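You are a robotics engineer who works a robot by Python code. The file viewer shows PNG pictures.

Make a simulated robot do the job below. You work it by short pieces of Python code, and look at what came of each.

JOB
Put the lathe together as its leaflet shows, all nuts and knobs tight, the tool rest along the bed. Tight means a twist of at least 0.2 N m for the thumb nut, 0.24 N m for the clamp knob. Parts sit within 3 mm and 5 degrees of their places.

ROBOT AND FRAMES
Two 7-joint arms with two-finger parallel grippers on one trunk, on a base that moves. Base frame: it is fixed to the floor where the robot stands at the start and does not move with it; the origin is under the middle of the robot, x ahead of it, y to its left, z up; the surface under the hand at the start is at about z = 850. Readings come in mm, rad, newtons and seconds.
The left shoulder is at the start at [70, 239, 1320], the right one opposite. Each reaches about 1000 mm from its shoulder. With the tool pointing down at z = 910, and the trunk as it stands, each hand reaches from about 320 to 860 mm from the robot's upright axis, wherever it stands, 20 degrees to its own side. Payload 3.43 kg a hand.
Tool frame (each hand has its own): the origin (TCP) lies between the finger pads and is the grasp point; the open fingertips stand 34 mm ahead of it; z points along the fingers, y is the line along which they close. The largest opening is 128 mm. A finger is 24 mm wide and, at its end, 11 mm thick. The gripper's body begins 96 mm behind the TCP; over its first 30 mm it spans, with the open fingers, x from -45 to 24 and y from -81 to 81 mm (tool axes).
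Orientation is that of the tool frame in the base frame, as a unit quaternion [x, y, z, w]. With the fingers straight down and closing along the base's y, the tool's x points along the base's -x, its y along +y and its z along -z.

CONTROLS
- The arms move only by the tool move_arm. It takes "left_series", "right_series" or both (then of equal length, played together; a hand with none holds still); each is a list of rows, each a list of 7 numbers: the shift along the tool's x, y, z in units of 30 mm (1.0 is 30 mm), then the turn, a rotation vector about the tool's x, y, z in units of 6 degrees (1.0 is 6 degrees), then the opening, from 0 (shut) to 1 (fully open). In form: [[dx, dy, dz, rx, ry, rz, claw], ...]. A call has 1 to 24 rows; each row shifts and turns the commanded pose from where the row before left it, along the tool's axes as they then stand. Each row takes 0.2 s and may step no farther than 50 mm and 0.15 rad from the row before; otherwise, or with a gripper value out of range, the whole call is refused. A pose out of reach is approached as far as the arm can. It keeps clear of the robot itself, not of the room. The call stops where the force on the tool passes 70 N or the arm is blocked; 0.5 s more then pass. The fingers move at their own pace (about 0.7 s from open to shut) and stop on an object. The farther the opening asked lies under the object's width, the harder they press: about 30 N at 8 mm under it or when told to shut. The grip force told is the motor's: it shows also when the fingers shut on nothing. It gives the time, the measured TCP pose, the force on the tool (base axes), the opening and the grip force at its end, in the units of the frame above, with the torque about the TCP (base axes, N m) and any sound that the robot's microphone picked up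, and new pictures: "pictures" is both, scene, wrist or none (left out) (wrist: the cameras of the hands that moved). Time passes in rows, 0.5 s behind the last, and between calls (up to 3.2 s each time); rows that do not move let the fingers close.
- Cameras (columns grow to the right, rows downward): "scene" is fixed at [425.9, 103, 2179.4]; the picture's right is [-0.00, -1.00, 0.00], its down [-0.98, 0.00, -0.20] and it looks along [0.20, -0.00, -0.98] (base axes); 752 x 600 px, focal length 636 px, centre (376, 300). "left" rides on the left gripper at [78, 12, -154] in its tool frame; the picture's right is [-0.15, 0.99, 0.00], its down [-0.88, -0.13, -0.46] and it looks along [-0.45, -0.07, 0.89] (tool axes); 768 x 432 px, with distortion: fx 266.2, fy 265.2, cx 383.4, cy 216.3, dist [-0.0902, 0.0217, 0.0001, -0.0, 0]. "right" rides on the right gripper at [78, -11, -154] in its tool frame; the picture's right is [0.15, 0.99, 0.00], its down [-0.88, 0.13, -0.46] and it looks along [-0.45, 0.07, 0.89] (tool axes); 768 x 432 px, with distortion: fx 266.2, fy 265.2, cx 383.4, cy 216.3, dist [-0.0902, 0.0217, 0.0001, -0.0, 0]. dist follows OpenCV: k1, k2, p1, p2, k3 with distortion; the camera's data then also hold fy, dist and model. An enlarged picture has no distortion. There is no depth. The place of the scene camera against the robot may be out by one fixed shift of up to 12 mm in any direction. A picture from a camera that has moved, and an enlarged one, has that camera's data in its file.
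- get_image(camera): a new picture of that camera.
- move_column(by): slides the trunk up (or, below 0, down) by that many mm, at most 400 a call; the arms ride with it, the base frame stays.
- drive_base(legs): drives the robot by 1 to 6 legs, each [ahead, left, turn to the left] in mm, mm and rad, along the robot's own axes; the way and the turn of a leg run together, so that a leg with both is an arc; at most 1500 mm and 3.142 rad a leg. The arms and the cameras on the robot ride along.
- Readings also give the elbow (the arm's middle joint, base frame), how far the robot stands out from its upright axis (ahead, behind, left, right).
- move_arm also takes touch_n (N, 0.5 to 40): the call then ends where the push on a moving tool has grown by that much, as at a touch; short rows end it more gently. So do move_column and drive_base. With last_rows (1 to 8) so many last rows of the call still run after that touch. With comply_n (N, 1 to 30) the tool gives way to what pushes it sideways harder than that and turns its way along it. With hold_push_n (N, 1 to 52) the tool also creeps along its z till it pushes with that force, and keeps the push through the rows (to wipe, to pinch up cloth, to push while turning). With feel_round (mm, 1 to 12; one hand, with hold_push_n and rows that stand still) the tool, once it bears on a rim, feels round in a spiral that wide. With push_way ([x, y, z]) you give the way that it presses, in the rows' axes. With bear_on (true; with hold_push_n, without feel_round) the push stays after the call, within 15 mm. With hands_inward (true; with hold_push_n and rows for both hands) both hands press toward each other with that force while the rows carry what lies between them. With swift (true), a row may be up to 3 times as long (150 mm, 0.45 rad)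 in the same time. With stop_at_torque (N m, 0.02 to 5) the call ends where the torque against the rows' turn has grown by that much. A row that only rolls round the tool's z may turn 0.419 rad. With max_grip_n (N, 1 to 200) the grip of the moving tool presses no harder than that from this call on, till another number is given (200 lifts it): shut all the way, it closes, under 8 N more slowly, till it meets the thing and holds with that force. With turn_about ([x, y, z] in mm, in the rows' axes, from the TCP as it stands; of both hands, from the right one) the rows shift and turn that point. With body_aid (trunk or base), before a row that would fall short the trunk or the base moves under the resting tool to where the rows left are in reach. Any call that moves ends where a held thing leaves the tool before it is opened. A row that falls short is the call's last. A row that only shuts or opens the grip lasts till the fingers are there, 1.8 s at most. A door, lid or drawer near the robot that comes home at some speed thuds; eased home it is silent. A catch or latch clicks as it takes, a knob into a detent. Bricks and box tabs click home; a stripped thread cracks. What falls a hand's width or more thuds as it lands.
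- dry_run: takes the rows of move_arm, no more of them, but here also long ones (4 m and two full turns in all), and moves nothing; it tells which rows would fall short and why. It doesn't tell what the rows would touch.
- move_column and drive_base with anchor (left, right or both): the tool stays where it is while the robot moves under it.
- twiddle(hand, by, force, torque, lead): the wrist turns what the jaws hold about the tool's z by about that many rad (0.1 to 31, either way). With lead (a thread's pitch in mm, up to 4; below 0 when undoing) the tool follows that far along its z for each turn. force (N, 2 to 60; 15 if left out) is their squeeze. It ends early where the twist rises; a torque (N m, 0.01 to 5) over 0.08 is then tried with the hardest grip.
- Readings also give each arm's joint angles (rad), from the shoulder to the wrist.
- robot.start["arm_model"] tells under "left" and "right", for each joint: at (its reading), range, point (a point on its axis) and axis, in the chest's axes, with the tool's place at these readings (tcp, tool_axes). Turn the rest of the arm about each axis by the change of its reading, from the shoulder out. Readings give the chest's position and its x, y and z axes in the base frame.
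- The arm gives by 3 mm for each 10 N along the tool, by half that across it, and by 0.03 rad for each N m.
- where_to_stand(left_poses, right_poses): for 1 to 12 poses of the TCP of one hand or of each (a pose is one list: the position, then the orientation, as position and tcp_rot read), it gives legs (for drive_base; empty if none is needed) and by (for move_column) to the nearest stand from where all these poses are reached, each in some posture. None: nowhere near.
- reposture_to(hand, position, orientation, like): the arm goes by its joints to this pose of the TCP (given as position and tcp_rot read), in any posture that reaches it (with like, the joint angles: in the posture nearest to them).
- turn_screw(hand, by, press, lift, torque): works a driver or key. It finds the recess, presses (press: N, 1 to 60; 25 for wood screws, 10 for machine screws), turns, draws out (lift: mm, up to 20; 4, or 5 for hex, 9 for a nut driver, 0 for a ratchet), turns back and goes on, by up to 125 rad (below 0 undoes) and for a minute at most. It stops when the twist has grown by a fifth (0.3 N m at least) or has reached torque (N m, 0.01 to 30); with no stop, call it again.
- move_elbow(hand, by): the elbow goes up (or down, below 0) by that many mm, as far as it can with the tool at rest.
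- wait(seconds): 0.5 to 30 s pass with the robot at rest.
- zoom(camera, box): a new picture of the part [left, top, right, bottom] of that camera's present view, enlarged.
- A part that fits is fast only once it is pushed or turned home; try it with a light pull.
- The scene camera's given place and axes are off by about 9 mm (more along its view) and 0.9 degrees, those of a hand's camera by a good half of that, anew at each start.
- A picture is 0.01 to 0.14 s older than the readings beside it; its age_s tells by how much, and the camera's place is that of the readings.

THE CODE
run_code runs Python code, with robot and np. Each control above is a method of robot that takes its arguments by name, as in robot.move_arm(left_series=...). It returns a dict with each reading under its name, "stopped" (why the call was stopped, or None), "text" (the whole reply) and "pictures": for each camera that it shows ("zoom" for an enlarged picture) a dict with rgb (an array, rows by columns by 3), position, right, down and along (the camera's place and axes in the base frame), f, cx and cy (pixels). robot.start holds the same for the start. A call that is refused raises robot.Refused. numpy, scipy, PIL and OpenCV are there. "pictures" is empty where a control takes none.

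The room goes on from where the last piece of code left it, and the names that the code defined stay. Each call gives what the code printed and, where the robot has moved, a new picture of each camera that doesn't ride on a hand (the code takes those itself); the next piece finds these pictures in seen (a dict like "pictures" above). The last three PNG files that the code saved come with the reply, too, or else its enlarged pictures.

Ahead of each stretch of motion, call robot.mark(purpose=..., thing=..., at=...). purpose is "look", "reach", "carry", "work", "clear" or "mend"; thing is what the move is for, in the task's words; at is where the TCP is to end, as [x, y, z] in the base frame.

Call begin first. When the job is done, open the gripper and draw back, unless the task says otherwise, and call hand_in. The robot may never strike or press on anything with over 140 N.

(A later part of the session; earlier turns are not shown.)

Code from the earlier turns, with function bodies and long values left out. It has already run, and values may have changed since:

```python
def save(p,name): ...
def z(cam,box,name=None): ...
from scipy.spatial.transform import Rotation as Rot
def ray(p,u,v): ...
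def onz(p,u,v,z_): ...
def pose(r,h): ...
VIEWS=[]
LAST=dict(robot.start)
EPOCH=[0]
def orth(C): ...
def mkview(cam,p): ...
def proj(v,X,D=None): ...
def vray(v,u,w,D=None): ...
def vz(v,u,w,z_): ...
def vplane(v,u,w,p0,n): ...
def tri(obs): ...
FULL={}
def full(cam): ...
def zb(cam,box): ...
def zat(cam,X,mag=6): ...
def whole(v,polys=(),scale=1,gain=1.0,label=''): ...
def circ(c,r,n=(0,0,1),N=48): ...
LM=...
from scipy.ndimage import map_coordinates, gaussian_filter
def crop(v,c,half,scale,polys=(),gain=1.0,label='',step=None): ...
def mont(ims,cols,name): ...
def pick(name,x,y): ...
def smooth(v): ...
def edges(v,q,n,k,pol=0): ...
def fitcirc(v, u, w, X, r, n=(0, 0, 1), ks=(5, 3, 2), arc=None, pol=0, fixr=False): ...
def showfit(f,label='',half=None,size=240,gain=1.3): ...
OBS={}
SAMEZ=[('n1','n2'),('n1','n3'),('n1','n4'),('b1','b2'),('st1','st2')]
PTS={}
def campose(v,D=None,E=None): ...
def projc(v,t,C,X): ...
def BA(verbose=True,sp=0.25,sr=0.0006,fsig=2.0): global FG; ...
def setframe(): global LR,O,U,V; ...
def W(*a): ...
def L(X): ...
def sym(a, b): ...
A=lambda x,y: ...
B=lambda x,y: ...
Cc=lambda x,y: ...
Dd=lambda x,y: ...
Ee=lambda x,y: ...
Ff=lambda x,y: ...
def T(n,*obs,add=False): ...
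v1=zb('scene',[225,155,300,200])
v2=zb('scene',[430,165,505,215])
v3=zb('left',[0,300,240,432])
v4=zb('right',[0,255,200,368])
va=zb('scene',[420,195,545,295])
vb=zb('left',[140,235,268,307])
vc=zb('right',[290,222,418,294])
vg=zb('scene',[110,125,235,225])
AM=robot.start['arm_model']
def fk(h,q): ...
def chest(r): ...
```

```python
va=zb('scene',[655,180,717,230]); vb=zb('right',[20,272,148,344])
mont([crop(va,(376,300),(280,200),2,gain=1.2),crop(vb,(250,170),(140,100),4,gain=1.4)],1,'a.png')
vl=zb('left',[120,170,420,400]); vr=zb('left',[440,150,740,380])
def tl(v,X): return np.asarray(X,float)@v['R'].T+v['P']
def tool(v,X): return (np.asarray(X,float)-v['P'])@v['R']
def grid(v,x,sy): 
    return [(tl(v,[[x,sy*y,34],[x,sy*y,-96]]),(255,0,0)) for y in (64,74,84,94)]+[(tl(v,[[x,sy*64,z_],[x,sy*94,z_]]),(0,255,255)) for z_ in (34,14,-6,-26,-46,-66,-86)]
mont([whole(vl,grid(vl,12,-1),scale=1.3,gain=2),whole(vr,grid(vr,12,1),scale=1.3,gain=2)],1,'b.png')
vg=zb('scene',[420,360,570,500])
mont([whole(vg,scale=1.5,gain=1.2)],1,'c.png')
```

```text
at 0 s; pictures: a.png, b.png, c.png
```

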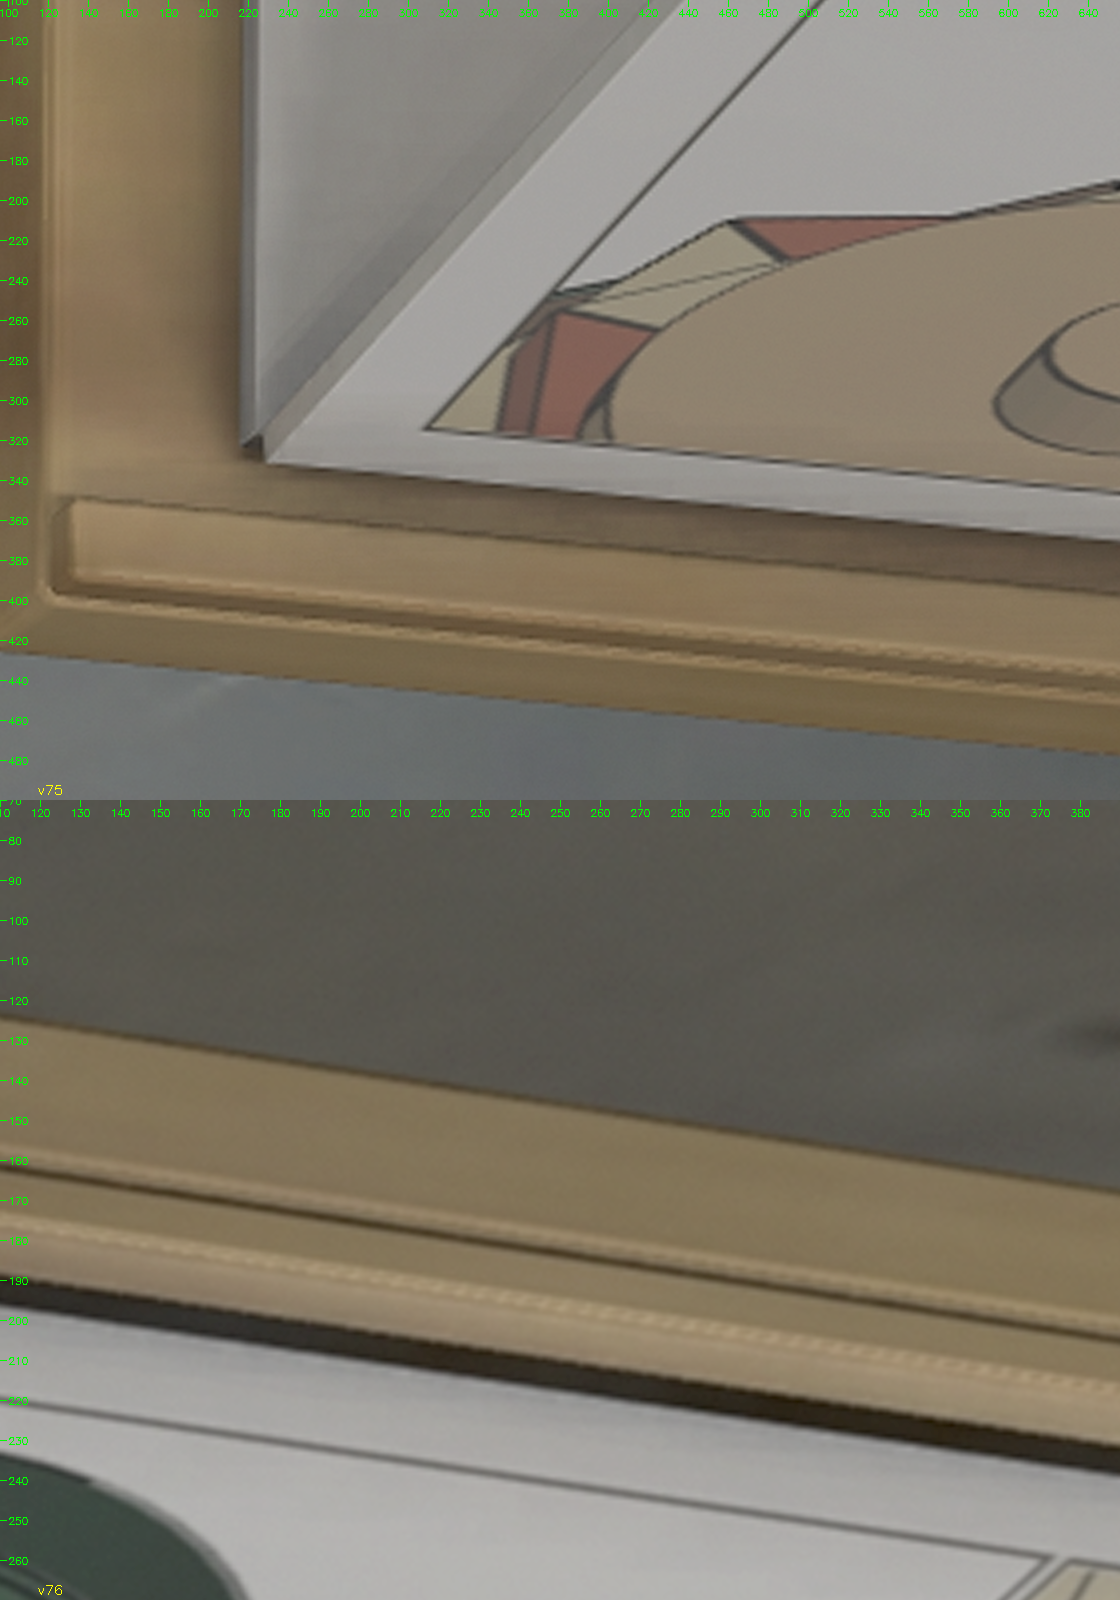

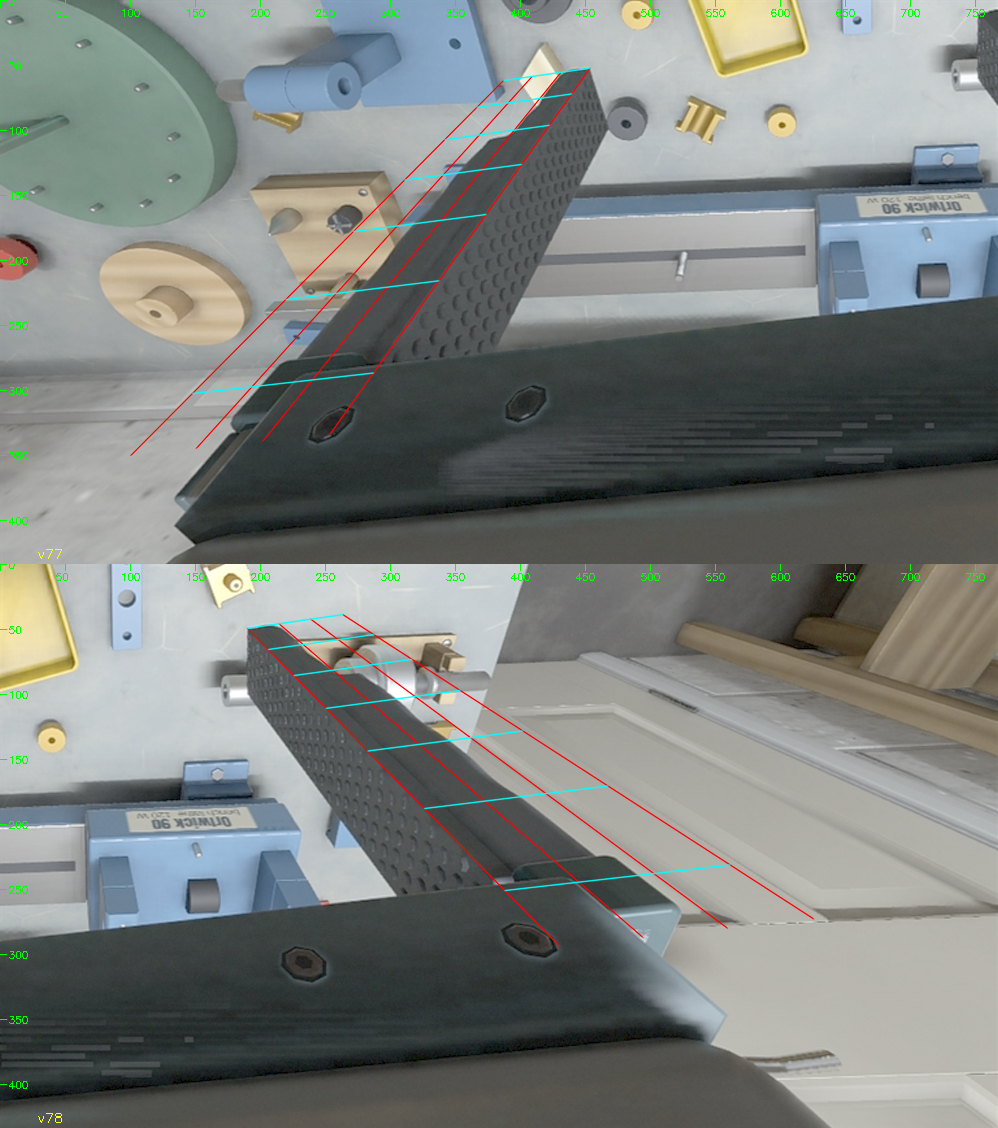

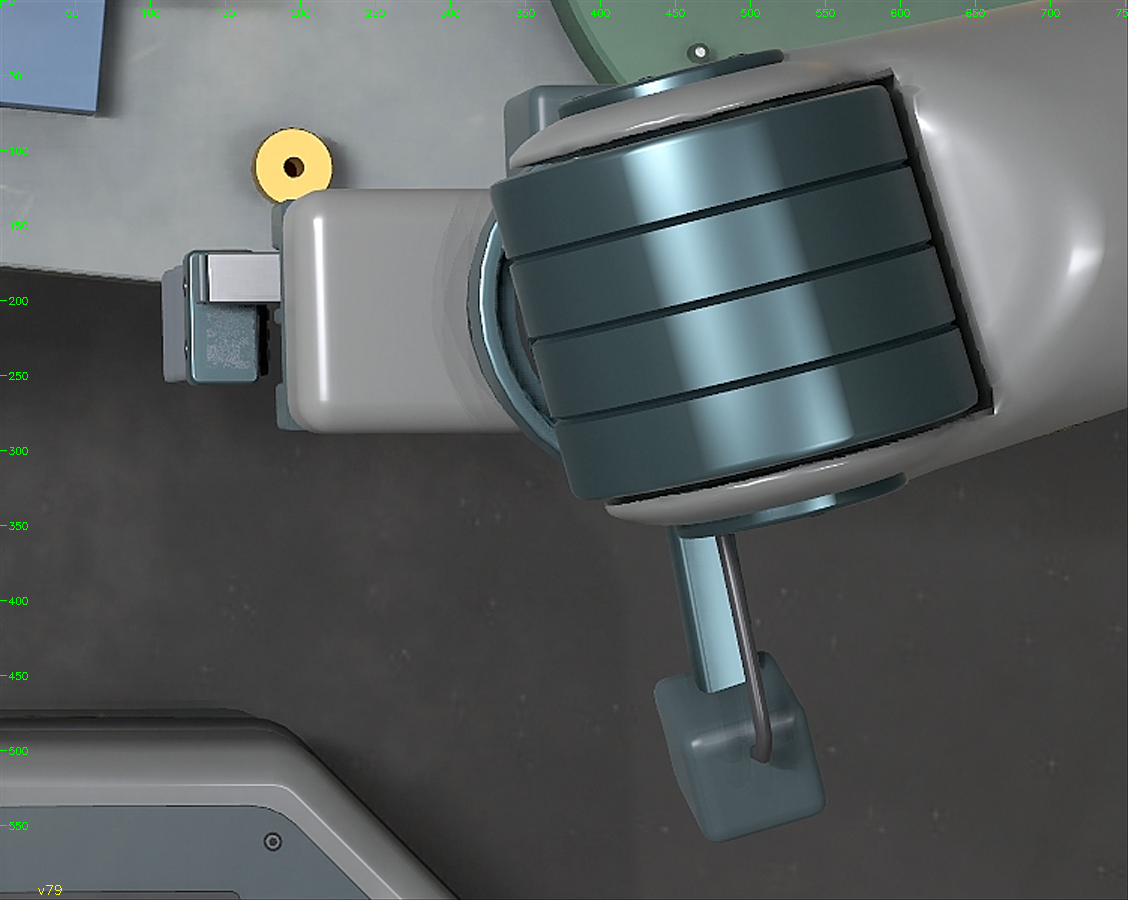

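```python
def line_u(a,b):
    t1,d1=vray(*a); t2,d2=vray(*b); t1,t2=L(t1)[1:],L(t2)[1:]; d1=(d1@LR)[1:]; d2=(d2@LR)[1:]
    s=np.linalg.solve(np.stack([d1,-d2],1),t2-t1); return t1+s[0]*d1
print('shelf bottom front',line_u(A(560,706),A(560,1104)),'lip top front',line_u(A(560,615),A(560,1300)),'lip back',line_u(A(560,541),A(560,1360)))
RL0=np.array([[0,-1,0],[-1,0,0],[0,0,-1.]])
def RZ(d): return Rot.from_euler('z',d,degrees=True).as_matrix()
def RA(ax,d): ax=np.array(ax,float); return Rot.from_rotvec(ax/np.linalg.norm(ax)*np.radians(d)).as_matrix()
def Rd(yaw=0,tilt=None):
    # tool down; yaw 0 closes along the bed; tilt = (axis in lathe frame, degrees)
    M=RZ(yaw)@RL0
    if tilt is not None: M=RA(*tilt)@M
    return LR@M
def ik(h,P,R,c,Cx,q0,w=0.02,margin=0.06):
    rg=np.array(AM[h]['range']); Pc=Cx.T@(P-c); Rc=Cx.T@R
    lo,hi=rg[:,0]+margin,rg[:,1]-margin; q=np.clip(np.array(q0,float),lo,hi); 
    for it in range(60):
        p,Rr,pts,ax=fk(h,q); e=np.r_[(Pc-p)/300,Rot.from_matrix(Rc@Rr.T).as_rotvec()]
        if np.abs(e).max()<1e-4: break
        J=np.r_[np.cross(ax,p-pts).T/300,ax.T]; fr=np.ones(7,bool)
        for _ in range(3):
            Jf=J*fr; dq=Jf.T@np.linalg.solve(Jf@Jf.T+1e-3*np.eye(6),e)
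            bad=((q<=lo)&(dq<0))|((q>=hi)&(dq>0))
            if not bad.any(): break
            fr&=~bad
        dq*=min(1,0.3/(np.abs(dq).max()+1e-9)); q=np.clip(q+dq,lo,hi)
    return q,np.linalg.norm(e[:3])*300,np.degrees(np.linalg.norm(e[3:]))
KP={'left':dict(banjo=(W(-380,-50,893),Rd(0)),banjo2=(W(0,-18,945),Rd(0)),k1=(W(41,-117,895),Rd(0)),ls1=(W(-10,-110,887),Rd(-30)),lp=(W(-270,0,1025),Rd(0)),sp=(W(-350,-165,920),Rd(90)),us1=(W(-434,-86,900),Rd(0)),
     guard=(W(-322,142,970),Rd(0)),guard2=(W(-205,0,1070),Rd(90)),tcp=(W(352,-35,900),Rd(-90,((0,1,0),-45))),tc2=(W(150,0,1005),Rd(90,((0,1,0),-45))),hw2=(W(235,0,1005),Rd(90,((0,1,0),-45)))),
 'right':dict(tail=(W(225,-195,965),Rd(-90)),tail2=(W(195,0,1006),Rd(-90)),k2=(W(779,23,895),Rd(-90)),k2b=(W(140,0,965),Rd(-90)),rest=(W(340,42,945),Rd(0)),rest2=(W(0,-56,1000),Rd(0)),ls2=(W(360,-135,887),Rd(-30)),rp=(W(-140,0,1025),Rd(0)),
     cap1=(W(413,138,887),Rd(0)),n4=(W(723,-264,890),Rd(0)),nb=(W(-140,31,1085),Rd(0)),dc2=(W(-40,0,1015),Rd(-90,((0,1,0),45))))}
for su,sv,cz in [(40,-580,1320),(60,-550,1320),(80,-530,1320),(60,-500,1320),(60,-550,1250)]:
    c=W(su,sv,cz); Cx=np.stack([V,-U,[0,0,1]],1); out=[]
    for h in KP:
        for n,(P,R) in KP[h].items():
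            q,ep,er=ik(h,P,R,c,Cx,LAST[h+'_joint angles'])
            wr=P-236*R[:,2]; sh=c+Cx@np.array(AM[h]['point'][1])
            out.append('%s %d%s'%(n,np.linalg.norm(wr-sh),'' if ep<1 else '!(%d)'%ep))
    print(su,sv,cz,out)
```

```text
shelf bottom front [  86.28 1034.82] lip top front [  87.53 1050.97] lip back [  93.09 1052.26]
40 -580 1320 ['banjo 534!(20)', 'banjo2 552!(161)', 'k1 501!(198)', 'ls1 488!(173)', 'lp 523', 'sp 415', 'us1 523', 'guard 678!(71)', 'guard2 515', 'tcp 664!(410)', 'tc2 565!(203)', 'hw2 598!(268)', 'tail 346', 'tail2 527', 'k2 757', 'k2b 547', 'rest 577', 'rest2 544', 'ls2 435', 'rp 667', 'cap1 694', 'n4 544!(6)', 'nb 689', 'dc2 555']
60 -550 1320 ['banjo 516!(8)', 'banjo2 518!(142)', 'k1 468!(182)', 'ls1 456!(158)', 'lp 497', 'sp 399', 'us1 508', 'guard 653!(50)', 'guard2 485', 'tcp 631!(390)', 'tc2 532!(175)', 'hw2 563!(240)', 'tail 322!(5)', 'tail2 502', 'k2 722', 'k2b 524', 'rest 546', 'rest2 530', 'ls2 406', 'rp 658', 'cap1 663', 'n4 514!(1)', 'nb 678', 'dc2 533']
80 -530 1320 ['banjo 508', 'banjo2 494!(126)', 'k1 443!(171)', 'ls1 432!(145)', 'lp 482', 'sp 392', 'us1 504', 'guard 639!(36)', 'guard2 467', 'tcp 605!(373)', 'tc2 508!(155)', 'hw2 538!(220)', 'tail 310!(13)', 'tail2 488', 'k2 695', 'k2b 513', 'rest 526', 'rest2 526', 'ls2 386', 'rp 657', 'cap1 641', 'n4 489', 'nb 677', 'dc2 522']
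60 -500 1320 ['banjo 475', 'banjo2 474!(133)', 'k1 430!(183)', 'ls1 415!(156)', 'lp 448', 'sp 360', 'us1 470', 'guard 605!(24)', 'guard2 436', 'tcp 596!(386)', 'tc2 487!(164)', 'hw2 521!(237)', 'tail 278!(33)', 'tail2 454', 'k2 688', 'k2b 478', 'rest 498', 'rest2 491', 'ls2 363', 'rp 622', 'cap1 616', 'n4 495', 'nb 641', 'dc2 488']
60 -550 1250 ['banjo 494', 'banjo2 504!(107)', 'k1 444!(144)', 'ls1 430!(116)', 'lp 493', 'sp 375', 'us1 487', 'guard 644!(18)', 'guard2 488', 'tcp 606!(349)', 'tc2 517!(136)', 'hw2 549!(203)', 'tail 303!(16)', 'tail2 496', 'k2 707', 'k2b 513', 'rest 532', 'rest2 524', 'ls2 377', 'rp 655', 'cap1 645', 'n4 492!(5)', 'nb 682', 'dc2 519']
at 0 s; pictures: none, as the robot has not moved
```

```python
rng=np.random.default_rng(0)
def iks(h,P,R,c,Cx,n=40):
    rg=np.array(AM[h]['range']); out=[]
    for k in range(n):
        q,ep,er=ik(h,P,R,c,Cx,rg[:,0]+(rg[:,1]-rg[:,0])*rng.uniform(.1,.9,7))
        if ep<0.5 and er<0.2:
            m=np.minimum(q-rg[:,0],rg[:,1]-q); out.append((np.sum(1/(m+0.05)),q))
    out.sort(key=lambda a:a[0]); return out
c=W(70,-585,1320); Cx=np.stack([V,-U,[0,0,1]],1)
for h in KP:
    for n,(P,R) in KP[h].items():
        s=iks(h,P,R,c,Cx,25)
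        if s:
            q=s[0][1]; print(h,n,len(s),q,'elbow',L(c+Cx@fk(h,q)[2][3]).round())
        else: print(h,n,'none')
```

```text
left banjo 16 [ 0.91  1.11 -1.2   1.73  1.26 -1.4   0.59] elbow [-539. -341. 1198.]
left banjo2 7 [ 1.38  0.43 -1.69  1.74  1.37 -1.41  1.34] elbow [-315. -124. 1242.]
left k1 8 [ 1.28  0.36 -1.76  1.94  1.21 -1.4   1.63] elbow [-290. -127. 1199.]
left ls1 7 [ 1.31  0.47 -1.82  1.98  1.21 -1.33  1.05] elbow [-335. -139. 1213.]
left lp 13 [ 1.48  0.95 -1.61  1.79  1.5  -1.47  0.84] elbow [-499. -247. 1297.]
left sp 15 [ 1.37  1.31 -1.86  2.14 -1.88  1.21 -0.67] elbow [-574. -383. 1285.]
left us1 16 [ 1.18  1.26 -1.59  1.76  1.37 -1.21  0.54] elbow [-566. -371. 1260.]
left guard 17 [ 1.07  0.6  -0.82  1.09  1.   -1.74  0.29] elbow [-390. -187. 1165.]
left guard2 16 [ 1.42  0.84 -1.4   1.84 -1.65  1.65 -0.59] elbow [-466. -213. 1282.]
left tcp 14 [ 1.2  -0.02 -1.75  1.3   1.5  -0.55 -0.33] elbow [-127. -123. 1162.]
left tc2 17 [ 1.04  0.41 -1.21  1.69 -1.69  1.03 -0.49] elbow [-310. -163. 1129.]
left hw2 16 [ 1.22  0.26 -1.47  1.57 -1.64  0.83 -0.38] elbow [-247. -122. 1179.]
right tail 6 [ 1.32  0.7  -1.69  2.38 -1.91  1.52  0.13] elbow [ 562. -183. 1230.]
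right tail2 9 [ 1.52  0.53 -1.72  1.77 -1.64  1.41 -0.32] elbow [ 500. -135. 1298.]
right k2 14 [ 0.95  0.93 -0.79  0.7   1.14 -1.47  1.23] elbow [ 639. -281. 1180.]
right k2b 10 [ 1.55  0.38 -1.88  1.69 -1.63  1.27 -0.25] elbow [ 442. -111. 1304.]
right rest 9 [ 1.34  0.74 -1.6   1.62  1.4  -1.4   0.89] elbow [ 577. -191. 1244.]
right rest2 13 [ 1.51  0.12 -1.73  1.67 -1.64  1.41 -1.58] elbow [ 332.  -92. 1291.]
right ls2 9 [ 0.78  0.96 -1.16  2.13 -2.07  1.58 -1.54] elbow [ 644. -319. 1137.]
right rp 10 [ 1.5  -0.24 -1.66  1.08  1.55 -1.48  1.33] elbow [ 177. -113. 1292.]
right cap1 17 [ 1.04  0.56 -1.04  1.06  1.08 -1.55  0.39] elbow [ 514. -184. 1146.]
right n4 22 [ 0.3   1.71 -1.03  1.83  1.51 -0.83  0.2 ] elbow [ 739. -513. 1354.]
right nb 11 [ 1.57 -0.27 -1.57  0.95  1.57 -1.57  1.22] elbow [ 165. -116. 1320.]
right dc2 16 [ 1.23  0.38 -1.46  1.66 -1.59  0.85 -0.42] elbow [ 438. -132. 1187.]
at 0 s; pictures: none, as the robot has not moved
```

```python
from scipy.spatial.transform import Slerp
LOG=[]
OPEN={'left':128.,'right':128.}
def upd(r,show=True):
    LAST.update({k:v for k,v in r.items() if k not in('pictures','text')}); EPOCH[0]+=1; LOG.append({k:v for k,v in r.items() if k!='pictures'})
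    if show: brief(r)
    return r
KNOWN={'stopped','text','clock','pictures','trunk travel left (down, up)','robot x, y, heading','stands out','chest position','chest axes'}
def brief(r,hs=('left','right')):
    print('t',r.get('clock'),'stopped:',r.get('stopped'),{k:v for k,v in r.items() if k not in KNOWN and not k.startswith(('left_','right_'))})
    for h in hs:
        if h+'_position' in r:
            P,R=pose(r,h); zl=LR.T@R[:,2]; xl=LR.T@R[:,0]
            print(' ',h,'L',L(P),'z',np.round(zl,3).tolist(),'yaw %.2f'%np.degrees(np.arctan2(xl[0],-xl[1])),'F',np.array(r[h+'_force'])@LR,'T',np.array(r[h+'_wrist_torque'])@LR,'w',r[h+'_grip_width'],'g',r[h+'_grasp_force'],'q',np.array(r[h+'_joint angles']))
def cur(h): return pose(LAST,h)
def dense(P0,R0,w0,wps,blend=40):
    # wps: list of (P,R,opening or None); corners are rounded
    Ps=[P0]+[np.array(w[0],float) for w in wps]; Rs=[R0]; ws=[w0]
    for w in wps:
        Rs.append(Rs[-1] if w[1] is None else w[1]); ws.append(ws[-1] if len(w)<3 or w[2] is None else w[2])
    n=len(Ps)-1; sl=Slerp(np.arange(n+1),Rot.from_matrix(Rs)); s=np.linspace(0,n,200*n+1)
    P=np.stack([np.interp(s,np.arange(n+1),[p[i] for p in Ps]) for i in range(3)],1)
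    for k in range(1,n):
        a,b=np.linalg.norm(Ps[k]-Ps[k-1]),np.linalg.norm(Ps[k+1]-Ps[k])
        if min(a,b)<1e-6: continue
        d=min(blend,0.49*a,0.49*b); fa,fb=d/a,d/b
        A_,B_=Ps[k]+(Ps[k-1]-Ps[k])*fa,Ps[k]+(Ps[k+1]-Ps[k])*fb
        m=(s>=k-fa)&(s<=k+fb); t=np.where(s[m]<k,0.5*(s[m]-(k-fa))/fa,0.5+0.5*(s[m]-k)/fb)[:,None]
        P[m]=(1-t)**2*A_+2*t*(1-t)*Ps[k]+t*t*B_
    return s,P,sl,np.interp(s,np.arange(n+1),ws)
def plan(h,wps,v=42,om=0.13,n=None,blend=40,ease=True,start=None):
    P0,R0=start or cur(h); s,P,sl,w=dense(P0,R0,OPEN[h],wps,blend); Rs=sl(s)
    c=np.r_[0,np.cumsum(np.maximum(np.linalg.norm(np.diff(P,axis=0),axis=1)/v,(Rs[:-1].inv()*Rs[1:]).magnitude()/om)+1e-6)]
    N=n or max(1,int(np.ceil(c[-1]+(1.2 if ease and c[-1]>0.4 else 0))))
    wt=np.ones(N)
    if ease and N>=3: wt[0]=0.5; wt[-1]=0.3
    if ease and N>=8: wt[-2]=0.75
    ci=np.cumsum(wt)/wt.sum()*c[-1]; si=np.clip(np.interp(ci,c,s),0,s[-1])
    poses=[(np.array([np.interp(x,s,P[:,i]) for i in range(3)]),sl(x).as_matrix(),float(np.interp(x,s,w))) for x in si]
    return torows(P0,R0,poses),poses
def torows(P0,R0,poses):
    rows=[]
    for P,R,w in poses:
        rows.append([float(a) for a in np.r_[R0.T@(P-P0)/30,np.degrees(Rot.from_matrix(R0.T@R).as_rotvec())/6,np.clip(w/128,0,1)]]); P0,R0=P,R
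    return rows
def go(left=None,right=None,v=42,om=0.13,blend=40,hold=0,ease=True,show=True,**kw):
    W_={h:w for h,w in (('left',left),('right',right)) if w}
    N=max(len(plan(h,w,v,om,blend=blend,ease=ease)[0]) for h,w in W_.items())
    rows={h:plan(h,w,v,om,n=N,blend=blend,ease=ease)[0] for h,w in W_.items()}
    for h in rows: rows[h]+= [[0]*6+[rows[h][-1][6]]]*hold
    N+=hold; k=0; nch=-(-N//24); per=-(-N//nch)
    while k<N:
        r=robot.move_arm(**{h+'_series':rows[h][k:k+per] for h in rows},**kw)
        for h in rows: OPEN[h]=rows[h][min(k+per,N)-1][6]*128
        upd(r,False); k+=per
        if r['stopped']: break
    if show: brief(r,tuple(W_))
    return r
def dry(left=None,right=None,**kw):
    W_={h:w for h,w in (('left',left),('right',right)) if w}
    N=min(24,max(len(plan(h,w,**kw)[0]) for h,w in W_.items()))
    r=robot.dry_run(**{h+'_series':plan(h,w,n=N,**kw)[0] for h,w in W_.items()}); print(r['text'][:700]); return r
def grip(h,w,**kw):
    r=robot.move_arm(**{h+'_series':[[0]*6+[w/128]]},**kw); OPEN[h]=w; upd(r,False); brief(r,(h,)); return r
def mark(p,t,at): robot.mark(purpose=p,thing=t,at=[float(a) for a in at])
tgt=W(70,-585,0); th=np.arctan2(V[1],V[0]); x,y,h0=LAST['robot x, y, heading']
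d=RZ(-np.degrees((th+h0)/2))@(tgt-[x,y,0]); print(tgt,d,th-h0)
mark('reach','tailstock',W(225,-195,965))
r=upd(robot.drive_base(legs=[[float(d[0]),float(d[1]),float(th-h0)]])); print(r['text'])
for c_ in ('scene','left','right'): full(c_)
mont([whole(FULL['left']),whole(FULL['right'])],1,'a.png')
```

```text
[202.87 246.02   0.  ] [190.41 255.23   0.  ] -0.10565561630287146
t 2.2 stopped: None {}
  left L [-301.04  -63.98 1178.5 ] z [-0.002, 0.004, -1.0] yaw -0.19 F [ 0.28  0.23 -0.1 ] T [-0.    0.02  0.  ] w 128.0 g 0.1 q [-0.64  2.25  0.53  1.98  2.   -1.18  0.71]
  right L [ 131.65 -154.17 1227.6 ] z [0.0, 0.0, -1.0] yaw -0.31 F [-0.21 -0.83  0.9 ] T [ 0.    0.   -0.03] w 128.0 g 0.1 q [ 1.62  0.38 -1.19  2.14 -1.31  1.88 -1.33]
clock: 2.2
left_position: [759.8, 560.6, 1178.5]
left_tcp_rot: [0.054, 0.999, 0.001, 0.002]
left_force: [0.2, -0.3, -0.1]
left_wrist_torque: [0.02, 0.0, 0.0]
left_grip_width: 128.0
left_grasp_force: 0.1
left_joint angles: [-0.635, 2.253, 0.531, 1.976, 2.002, -1.178, 0.707]
left_elbow: [518.3, 770.6, 1531.1]
right_position: [624.9, 139.7, 1227.6]
right_tcp_rot: [0.055, 0.998, 0.0, 0.0]
right_force: [-0.8, 0.3, 0.9]
right_wrist_torque: [0.0, 0.0, -0.03]
right_grip_width: 128.0
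right_grasp_force: 0.1
right_joint angles: [1.623, 0.38, -1.185, 2.138, -1.306, 1.881, -1.332]
right_elbow: [629.3, -178.8, 1352.2]
trunk travel left (down, up): [-800.0, 140.0]
robot x, y, heading: [194.5, 242.6, -0.106]
stands out: [582.0, 299.0, 649.0, 446.0]
chest position: [199.6, 240.3, 1319.7]
chest axes: [[0.994, -0.109, -0.0024], [0.109, 0.994, 0.0007], [0.0024, -0.0009, 1.0]]
at 2 s; pictures: scene, a.png
```

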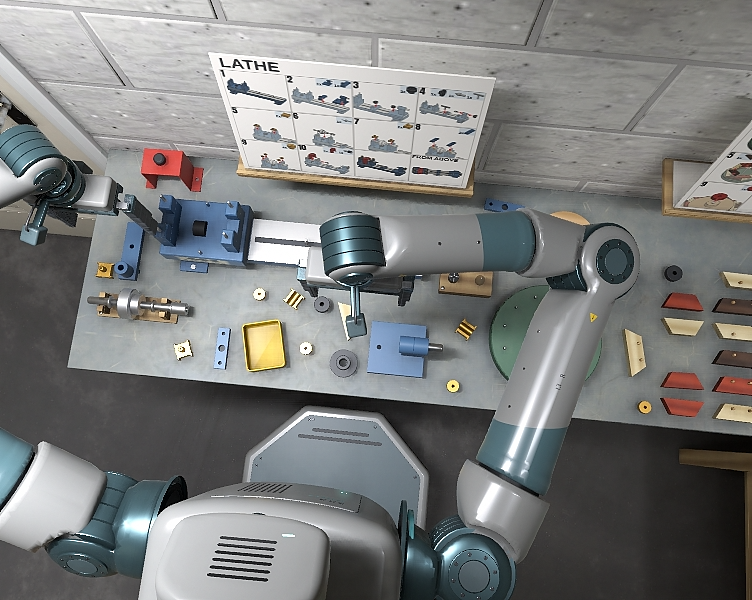

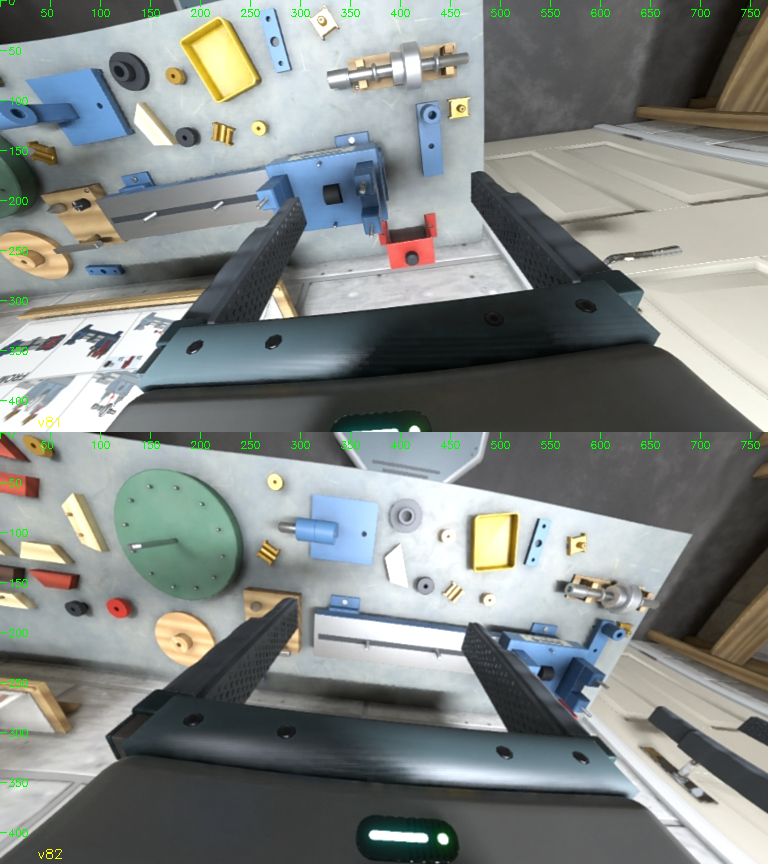

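```python
for n,l in dict(sLB=(-269.8,31,1038),sLF=(-269.8,-31,1038),sRB=(-139.7,31,1038),sRF=(-139.7,-31,1038)).items(): LM[n]=W(l); PTS[n]=W(l)
for n in ('bh','bp','tc tip','dc tip'): PTS[n]=tri(OBS[n])[0]
SAMEZ+= [('sLB','sLF'),('sLB','sRB'),('sLB','sRF')]
PTS['c1a']=W(382.7,142.4,861.5); PTS['c1b']=W(444.1,134.3,861.5); PTS['gh']=W(-268.9,139.9,853)
PTS['c2a']=vz(FULL['scene'],224,333,861.5); PTS['c2b']=vz(FULL['scene'],220.5,363,861.5); PTS['us2']=vz(FULL['scene'],180.5,349,877)
RAD=dict(n1=3.3,n2=3.3,n3=3.3,n4=3.3,k1=4.5,k2=4.4,hw=8.7,th=4.8,st1=3.0,st2=3.0,wd=5.5,us1=2.0,us2=2.0,bh=4.7,bp=6.3,sLB=2.0,sLF=2.0,sRB=2.0,sRF=2.0,c1a=3.7,c1b=3.7,c2a=3.7,c2b=3.7,gh=3.9)
PEND={}
def search(v,X,r,rad=12,n=(0,0,1)):
    q=proj(v,circ(X,r,n,32)[:-1]); qc=proj(v,X); nn=(q-qc)/np.linalg.norm(q-qc,axis=1)[:,None]; sm=smooth(v)
    g=np.arange(-rad,rad+.1,1.); dx,dy=np.meshgrid(g,g); off=np.stack([dx.ravel(),dy.ravel()],1)
    def S(pp): return np.stack([map_coordinates(sm[...,c],[pp[...,1],pp[...,0]],order=1,mode='nearest') for c in range(3)],-1)
    pp=q[None]+off[:,None]; d=np.linalg.norm(S(pp+1.5*nn)-S(pp-1.5*nn),axis=-1)
    sc=np.sqrt(d).mean(1); return qc+off[sc.argmax()]
def observe(cam,names,rad=10,size=160):
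    ims=[]; cache=[]
    if cam not in FULL or FULL[cam]['epoch']!=EPOCH[0]: full(cam)
    for n in names:
        X=PTS[n]; u,w=proj(FULL[cam],X); H_,W_=FULL[cam]['rgb'].shape[:2]
        if not(8<u<W_-8 and 8<w<H_-8): continue
        v=None
        for c_ in cache:
            q=proj(c_,X)
            if 50<q[0]<W_-50 and 50<q[1]<H_-50: v=c_
        if v is None: v=zat(cam,X); cache.append(v)
        uv=search(v,X,RAD[n],rad); f=fitcirc(v,*uv,X,RAD[n],ks=(2,2)); PEND[cam,n]=f
        print(cam,n,'dev',L(f['c'])[:2]-L(X)[:2],'r %.2f e %.2f'%(f['r'],f['err']))
        ims.append(showfit(f,n,size=size))
    return ims
def accept(cam,names):
    for n in names:
        f=PEND.pop((cam,n)); OBS.setdefault(n,[]).append((f['v'],*f['uv']))
ims=observe('left',['n1','n2','k1','hw','th','st1','st2','wd','us1','us2','bh','bp','sLB','sLF','sRB','sRF','c1a','c1b','c2a','c2b','gh'],14)
mont(ims,7,'a.png')
ims=observe('right',['n1','n2','n3','n4','k1','k2','hw','th','st1','st2','wd','us2','bp','sLB','sLF','sRB','sRF','c2a','c2b'],14)
mont(ims,7,'b.png')
ims=observe('scene',['c1a','c2a','c2b','us2','gh','n4'],10)
mont(ims,7,'c.png')
```

```text
left n1 dev [0.76 1.18] r 3.31 e 0.03
left n2 dev [0.54 1.14] r 3.32 e 0.04
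left k1 dev [0.66 1.11] r 4.37 e 0.07
left hw dev [0.28 1.07] r 8.30 e 0.14
left th dev [0.6  0.91] r 4.76 e 0.06
left st1 dev [-5.72 -3.46] r 2.83 e 0.55
left st2 dev [-6.19 -2.96] r 2.70 e 0.32
left wd dev [1.99 0.35] r 5.47 e 0.09
left us1 dev [2.23 1.69] r 1.92 e 0.04
left us2 dev [1.25 1.58] r 1.95 e 0.06
left bh dev [1.93 1.5 ] r 4.90 e 0.09
left bp dev [1.8  1.58] r 6.44 e 0.14
left sLB dev [0.75 1.11] r 1.93 e 0.06
left sLF dev [0.71 1.37] r 2.03 e 0.14
left sRB dev [-3.66 -3.3 ] r 1.89 e 0.41
left sRF dev [0.43 1.19] r 1.95 e 0.05
left c1a dev [-0.92  0.41] r 3.59 e 0.08
left c1b dev [-1.17  0.38] r 3.57 e 0.11
left c2a dev [-1.24  0.81] r 3.80 e 0.08
left c2b dev [-1.81  2.48] r 3.75 e 0.12
left gh dev [0.96 0.67] r 3.81 e 0.13
right n1 dev [1.34 0.38] r 3.25 e 0.03
right n2 dev [ 1.3  -0.06] r 3.27 e 0.07
right n3 dev [ 1.54 -0.66] r 3.30 e 0.05
right n4 dev [ 2.22 -1.3 ] r 3.31 e 0.06
right k1 dev [1.47 0.07] r 4.69 e 0.09
right k2 dev [ 2.58 -0.96] r 4.22 e 0.17
right hw dev [ 1.37 -0.15] r 8.82 e 0.09
right th dev [ 1.47 -0.13] r 4.89 e 0.08
right st1 dev [1.63 0.13] r 2.90 e 0.07
right st2 dev [ 1.7  -0.03] r 2.89 e 0.05
right wd dev [ 2.45 -0.57] r 5.48 e 0.06
right us2 dev [-0.28  0.5 ] r 1.91 e 0.03
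right bp dev [0.99 0.86] r 6.24 e 0.11
right sLB dev [ 4.65 -2.95] r 1.82 e 0.31
right sLF dev [ 2.73 -1.44] r 1.89 e 0.27
right sRB dev [ 0.47 -0.01] r 1.62 e 0.66
right sRF dev [ 5.28 -4.19] r 1.67 e 0.36
right c2a dev [ 0.71 -0.74] r 3.66 e 0.05
right c2b dev [-0.01  0.69] r 3.64 e 0.03
scene c1a dev [0.31 0.39] r 3.71 e 0.05
scene c2a dev [-0.94 -1.16] r 3.86 e 0.05
scene c2b dev [-1.46  0.19] r 3.86 e 0.06
scene us2 dev [-0.49  0.28] r 1.98 e 0.10
scene gh dev [-0.28  0.11] r 3.84 e 0.13
scene n4 dev [ 0.01 -0.  ] r 3.32 e 0.02
at 2 s; pictures: a.png, b.png, c.png
```

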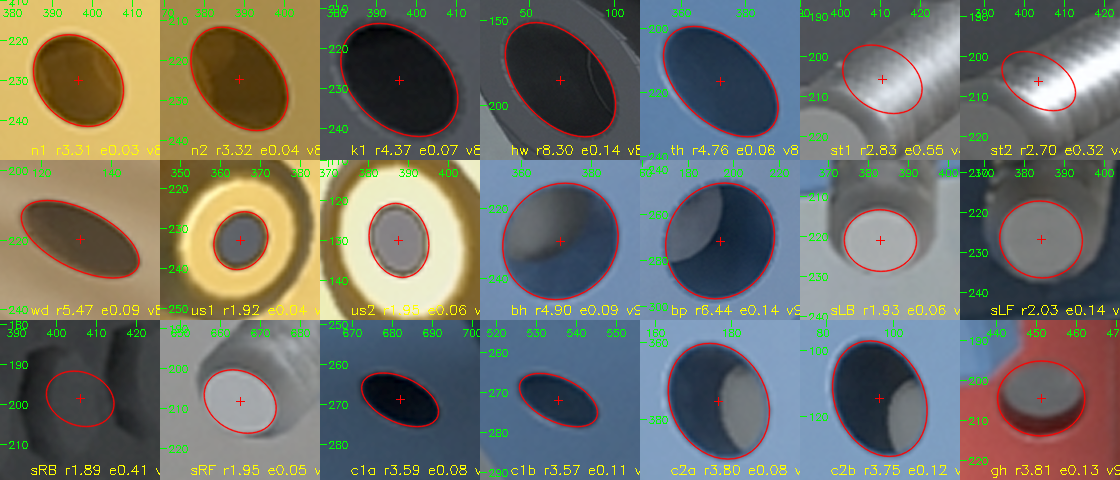

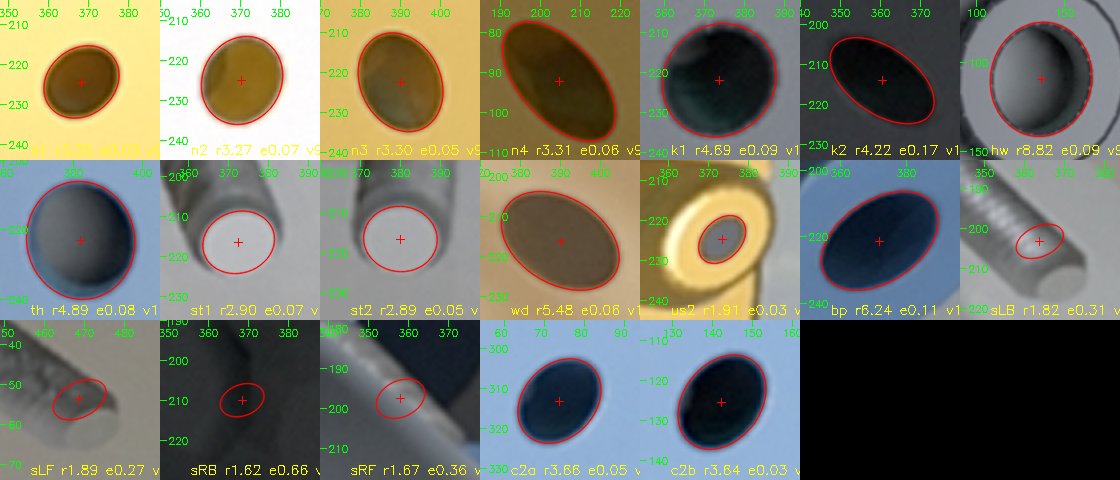

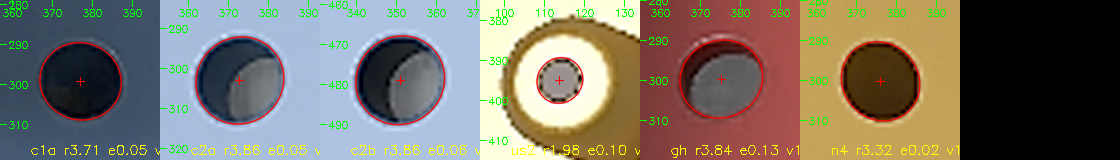

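```python
accept('left',['n1','n2','k1','hw','th','wd','us1','us2','bh','bp','sLB','sLF','sRF','c1a','c1b','c2a','c2b','gh'])
accept('right',['n1','n2','n3','n4','k1','k2','hw','th','st1','st2','wd','us2','bp','c2a','c2b'])
accept('scene',['c1a','c2a','c2b','us2','gh'])
SAMEZ+=[('c1a','c1b'),('c1a','c2a'),('c1a','c2b'),('us1','us2'),('k1','k2')]
BA(); setframe()
for v in VIEWS:
    if v['dist'] is not None: print(v['cam'],v['epoch'],v['R'].T@(v['t0']-v['P']),np.round(v['R'].T@v['C0'],4).ravel().tolist())
for n in PTS: print(n,L(PTS[n]))
```

```text
cost 23.935062873374072 FG [11.65  0.14 33.97]
scene [-0.32 -0.16  0.33] [-4.53  3.78 -8.25] +- [0.09 0.07 0.05] [1.65 1.89 1.73]
left [-0.1   0.32  0.33] [-3.01 -2.16  2.87] +- [0.07 0.05 0.05] [0.23 0.33 1.42]
right [-0.01  0.36  0.41] [-1.85  2.19  1.91] +- [0.06 0.05 0.05] [0.23 0.34 1.42]
n1 [695.15 357.94 868.04] [0.66 0.28 1.29] 4
n2 [578.85 257.92 868.03] [0.64 0.27 1.29] 5
n3 [498.58 -46.32 868.08] [0.68 0.39 1.3 ] 4
n4 [ 452.73 -437.03  868.03] [0.83 0.81 1.3 ] 3
k1 [671.61 224.67 871.85] [0.64 0.27 1.31] 4
k2 [ 732.82 -523.1   871.86] [0.91 0.99 1.31] 3
hw [548.18 179.51 874.  ] [0.65 0.29 1.33] 4
th [580.34 105.23 867.91] [0.65 0.3  1.31] 5
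b1 [711.81  66.32 859.78] [0.73 0.37 1.45] 2
b2 [758.25 503.75 859.78] [0.78 0.44 1.45] 2
scr [703.79 -30.58 875.08] [0.7  0.41 1.35] 3
st1 [792.29 253.52 937.69] [0.66 0.3  1.36] 3
st2 [777.36 114.3  937.69] [0.66 0.33 1.37] 2
wd [ 808.2  -300.35  880.1 ] [0.83 0.7  1.36] 5
us1 [752.25 693.21 878.84] [0.76 0.5  1.35] 3
sLB [ 852.13  518.71 1037.56] [0.65 0.34 1.32] 2
sLF [ 790.56  525.28 1037.56] [0.62 0.32 1.32] 2
sRB [ 838.38  389.34 1037.56] [0.64 0.37 1.32] 1
sRF [ 776.72  395.85 1037.57] [0.59 0.32 1.32] 2
bh [801.29 634.39 870.37] [0.77 0.47 1.43] 3
bp [745.74 639.81 906.64] [0.72 0.45 1.38] 4
tc tip [ 718.3  -108.07  901.46] [0.71 0.46 1.34] 3
dc tip [724.17 -52.75 897.54] [0.69 0.42 1.34] 3
us2 [578.54 515.96 878.84] [0.68 0.35 1.35] 3
c1a [ 894.01 -142.52  859.8 ] [0.81 0.64 1.31] 2
c1b [ 879.49 -202.67  859.8 ] [0.86 0.93 1.31] 1
c2a [612.56 432.57 859.79] [0.67 0.32 1.31] 3
c2b [550.83 437.79 859.8 ] [0.68 0.33 1.31] 3
gh [960.26 506.31 851.7 ] [0.86 0.43 1.54] 2
[]
{('left', 0): [-0.34, -0.82, -0.57, 0.3, -0.28, -0.14], ('left', 1): [0.24, 0.48, 0.49, -0.16, 0.1, 0.33], ('right', 0): [-0.0, 0.36, -0.93, -0.22, -0.17, 0.12], ('right', 1): [0.31, -0.14, 0.77, 0.1, 0.37, -0.3]}
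left 0 [  78.38   11.76 -153.3 ] [-0.1455, -0.8806, -0.4509, 0.9894, -0.1295, -0.0663, -0.0, -0.4558, 0.8901]
right 0 [  77.91  -11.11 -153.02] [0.1461, -0.88, -0.452, 0.9893, 0.1297, 0.0674, -0.0007, -0.457, 0.8895]
left 1 [  76.44   11.3  -152.87] [-0.1473, -0.8816, -0.4485, 0.9891, -0.1298, -0.0696, 0.0032, -0.4539, 0.8911]
right 1 [  77.66  -12.81 -153.6 ] [0.1448, -0.8813, -0.4499, 0.9895, 0.1288, 0.0661, -0.0003, -0.4547, 0.8906]
n1 [ -93.46 -107.73  868.04]
n2 [  18.4  -212.7   868.03]
n3 [ 329.46 -260.05  868.08]
n4 [ 722.83 -263.95  868.03]
k1 [  41.55 -116.92  871.85]
k2 [778.53  23.72 871.86]
hw [  99.63 -234.83  874.  ]
th [ 170.05 -194.93  867.91]
b1 [194.71 -60.06 859.78]
b2 [-245.18  -60.54  859.78]
scr [291.92 -57.69 875.08]
st1 [  0.     0.   937.69]
st2 [140.02  -0.   937.69]
wd [549.   74.9 880.1]
us1 [-432.91  -86.72  878.84]
sLB [-270.07   31.21 1037.56]
sLF [-270.02  -30.71 1037.56]
sRB [-139.96   31.33 1037.56]
sRF [-139.86  -30.67 1037.57]
bh [-379.66  -31.69  870.37]
bp [-379.12  -87.5   906.64]
tc tip [367.42 -34.99 901.46]
dc tip [311.78 -35.06 897.54]
c1a [382.93 143.39 859.8 ]
c1b [444.28 135.37 859.8 ]
gh [-269.28  140.04  851.7 ]
c2a [-158.86 -197.81  859.79]
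c2b [-157.46 -259.75  859.8 ]
us2 [-238.14 -240.53  878.84]
at 2 s; pictures: none, as the robot has not moved
```

```python
PAIRS={'left':{},'right':{}}; MOUNT={}
for v in VIEWS:
    if v['dist'] is not None: PAIRS[v['cam']][v['epoch']]=(v['R'].T@(v['t0']-v['P']),v['R'].T@v['C0'])
def mount():
    for h,s in (('left',1),('right',-1)):
        t0=np.array([77.8,11.5*s,-153.6]); a=-t0/np.linalg.norm(t0); r=np.array([-11.5*s,77.8,0]); r/=np.linalg.norm(r); C0=np.stack([r,np.cross(a,r),a],1)
        ts=[p[0] for p in PAIRS[h].values()]+[t0]*8; Cs=[p[1] for p in PAIRS[h].values()]+[C0]*8
        MOUNT[h]=(np.mean(ts,0),orth(np.mean(Cs,0)))
    for v in VIEWS:
        if v['cam']!='scene': settool(v)
def settool(v):
    t,C=MOUNT[v['cam']]; v['R']=v['C0']@C.T; v['P']=v['t0']-v['R']@t
mount(); print(MOUNT)
_mk=mkview
def mkview(cam,p):
    v=_mk(cam,p)
    if cam!='scene':
        PAIRS[cam][v['epoch']]=(v['R'].T@(v['t0']-v['P']),v['R'].T@v['C0']); settool(v)
    return v
def cur(h):
    if FULL[h]['epoch']!=EPOCH[0]: full(h)
    v=FULL[h]; return v['P'].copy(),v['R'].copy()
BA(sp=0.7,sr=0.002); setframe()
c,Cx=chest(LAST)
Pb=W(-379.5,-50,990); s=iks('left',Pb,Rd(0.55),c,Cx,40)
for a,q in s[:10]: print(round(a,1),q,L(c+Cx@fk('left',q)[2][3]).round())
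dry(left=[(W(-379.5,-50,990),Rd(0.5),70),(W(-379.5,-50,895),None)])
dry(left=[(W(-200,-70,1150),Rd(0.5),70),(W(0,-18,1100),None),(W(0,-18,945),None)])
dry(right=[(W(225,-195,1060),Rd(-90),70),(W(225,-195,965),None)])
```

```text
{'left': (array([  77.72,   11.51, -153.5 ]), array([[-0.15, -0.88, -0.45],
       [ 0.99, -0.13, -0.07],
       [ 0.  , -0.46,  0.89]])), 'right': (array([  77.8 ,  -11.59, -153.54]), array([[ 0.15, -0.88, -0.45],
       [ 0.99,  0.13,  0.07],
       [-0.  , -0.46,  0.89]]))}
cost 12.116995065586785 FG [11.66  0.18 33.97]
scene [-0.27 -0.11  0.28] [-6.33  4.89 -8.44] +- [0.09 0.09 0.07] [1.94 2.03 2.13]
left [-0.12  0.34  0.29] [-2.74 -2.95  2.8 ] +- [0.1  0.09 0.08] [0.38 0.43 1.44]
right [-0.03  0.32  0.34] [-1.07  2.19  1.99] +- [0.1  0.09 0.08] [0.38 0.44 1.44]
n1 [695.   358.42 867.9 ] [0.83 0.52 1.54] 4
n2 [578.79 258.36 867.9 ] [0.77 0.49 1.54] 5
n3 [498.78 -45.89 867.91] [0.85 0.72 1.54] 4
n4 [ 453.15 -437.03  867.89] [1.16 1.4  1.54] 3
k1 [671.56 225.2  871.82] [0.8  0.5  1.55] 4
k2 [ 733.55 -523.02  871.82] [1.29 1.62 1.55] 3
hw [548.21 179.98 873.93] [0.77 0.51 1.57] 4
th [580.42 105.72 867.78] [0.79 0.55 1.56] 5
b1 [711.91  66.84 859.75] [0.91 0.64 1.69] 2
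b2 [757.97 504.17 859.75] [0.99 0.71 1.69] 2
scr [704.02 -30.09 874.92] [0.9  0.73 1.59] 3
st1 [792.09 254.17 937.76] [0.88 0.54 1.57] 3
st2 [777.34 115.03 937.75] [0.88 0.59 1.57] 2
wd [ 808.81 -300.03  879.88] [1.15 1.2  1.6 ] 5
us1 [751.82 693.84 878.53] [1.03 0.92 1.59] 3
sLB [ 851.59  519.39 1037.85] [0.94 0.68 1.47] 2
sLF [ 790.02  525.9  1037.85] [0.88 0.65 1.47] 2
sRB [ 837.96  390.09 1037.85] [0.89 0.62 1.47] 1
sRF [ 776.32  396.56 1037.86] [0.81 0.57 1.47] 2
bh [800.97 635.07 870.04] [1.05 0.85 1.67] 3
bp [745.35 640.45 906.21] [0.97 0.83 1.6 ] 4
tc tip [ 718.6 -107.6  901.3] [0.94 0.83 1.57] 3
dc tip [724.41 -52.24 897.41] [0.91 0.76 1.57] 3
us2 [578.2  516.34 878.54] [0.84 0.64 1.58] 3
c1a [ 894.49 -142.02  859.65] [1.14 1.03 1.56] 2
c1b [ 880.   -202.17  859.65] [1.18 1.28 1.56] 1
c2a [612.32 432.98 859.65] [0.82 0.57 1.56] 3
c2b [550.6  438.14 859.66] [0.82 0.58 1.56] 3
gh [960.11 507.07 851.58] [1.19 0.78 1.77] 2
[]
{('left', 0): [-0.54, -1.37, -0.62, 0.54, -0.3, -0.52], ('left', 1): [0.65, 0.19, 0.88, -0.26, 0.05, 0.68], ('right', 0): [0.64, 0.68, -1.17, -0.21, -0.36, 0.27], ('right', 1): [0.66, 0.03, 0.77, 0.01, 0.59, -0.45]}
6.2 [ 1.34  1.2  -1.53  1.81  1.45 -1.42  0.64] [-548. -338. 1280.]
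6.6 [ 0.87  1.13 -0.9   1.81  1.31 -1.66  0.59] [-537. -349. 1204.]
6.7 [ 1.65  1.18 -1.94  1.81  1.53 -1.27  0.65] [-545. -328. 1326.]
7.0 [ 1.75  1.16 -2.08  1.81  1.56 -1.22  0.65] [-542. -323. 1342.]
7.8 [ 1.41  1.2  -1.62  1.81 -1.68  1.39 -2.5 ] [-548. -336. 1290.]
7.9 [ 0.7   1.04 -0.62  1.81  1.21 -1.8   0.54] [-521. -350. 1160.]
8.9 [ 0.65  1.   -0.54  1.81  1.18 -1.85  0.52] [-514. -350. 1145.]
9.1 [ 0.65  1.   -0.52  1.81  1.17 -1.86  0.52] [-512. -350. 1142.]
11.2 [-0.93  2.34  0.21  1.81  1.96 -0.69  0.53] [-464. -260. 1477.]
11.3 [ 1.95 -0.09  2.37  1.81  1.27  0.78  1.72] [-143. -115. 1458.]
every row is in reach
left hand would fall short: row 7, 8, 9, 10, 11, 12, 13 (row 7: joint 1, 2 at its end (1 is at the shoulder); short by 24.0 mm and 0.0 rad; another posture of the arm reaches the last pose; with body_aid the robot looks for a place from which the rows are in reach)
every row is in reach
at 2 s; pictures: scene
```

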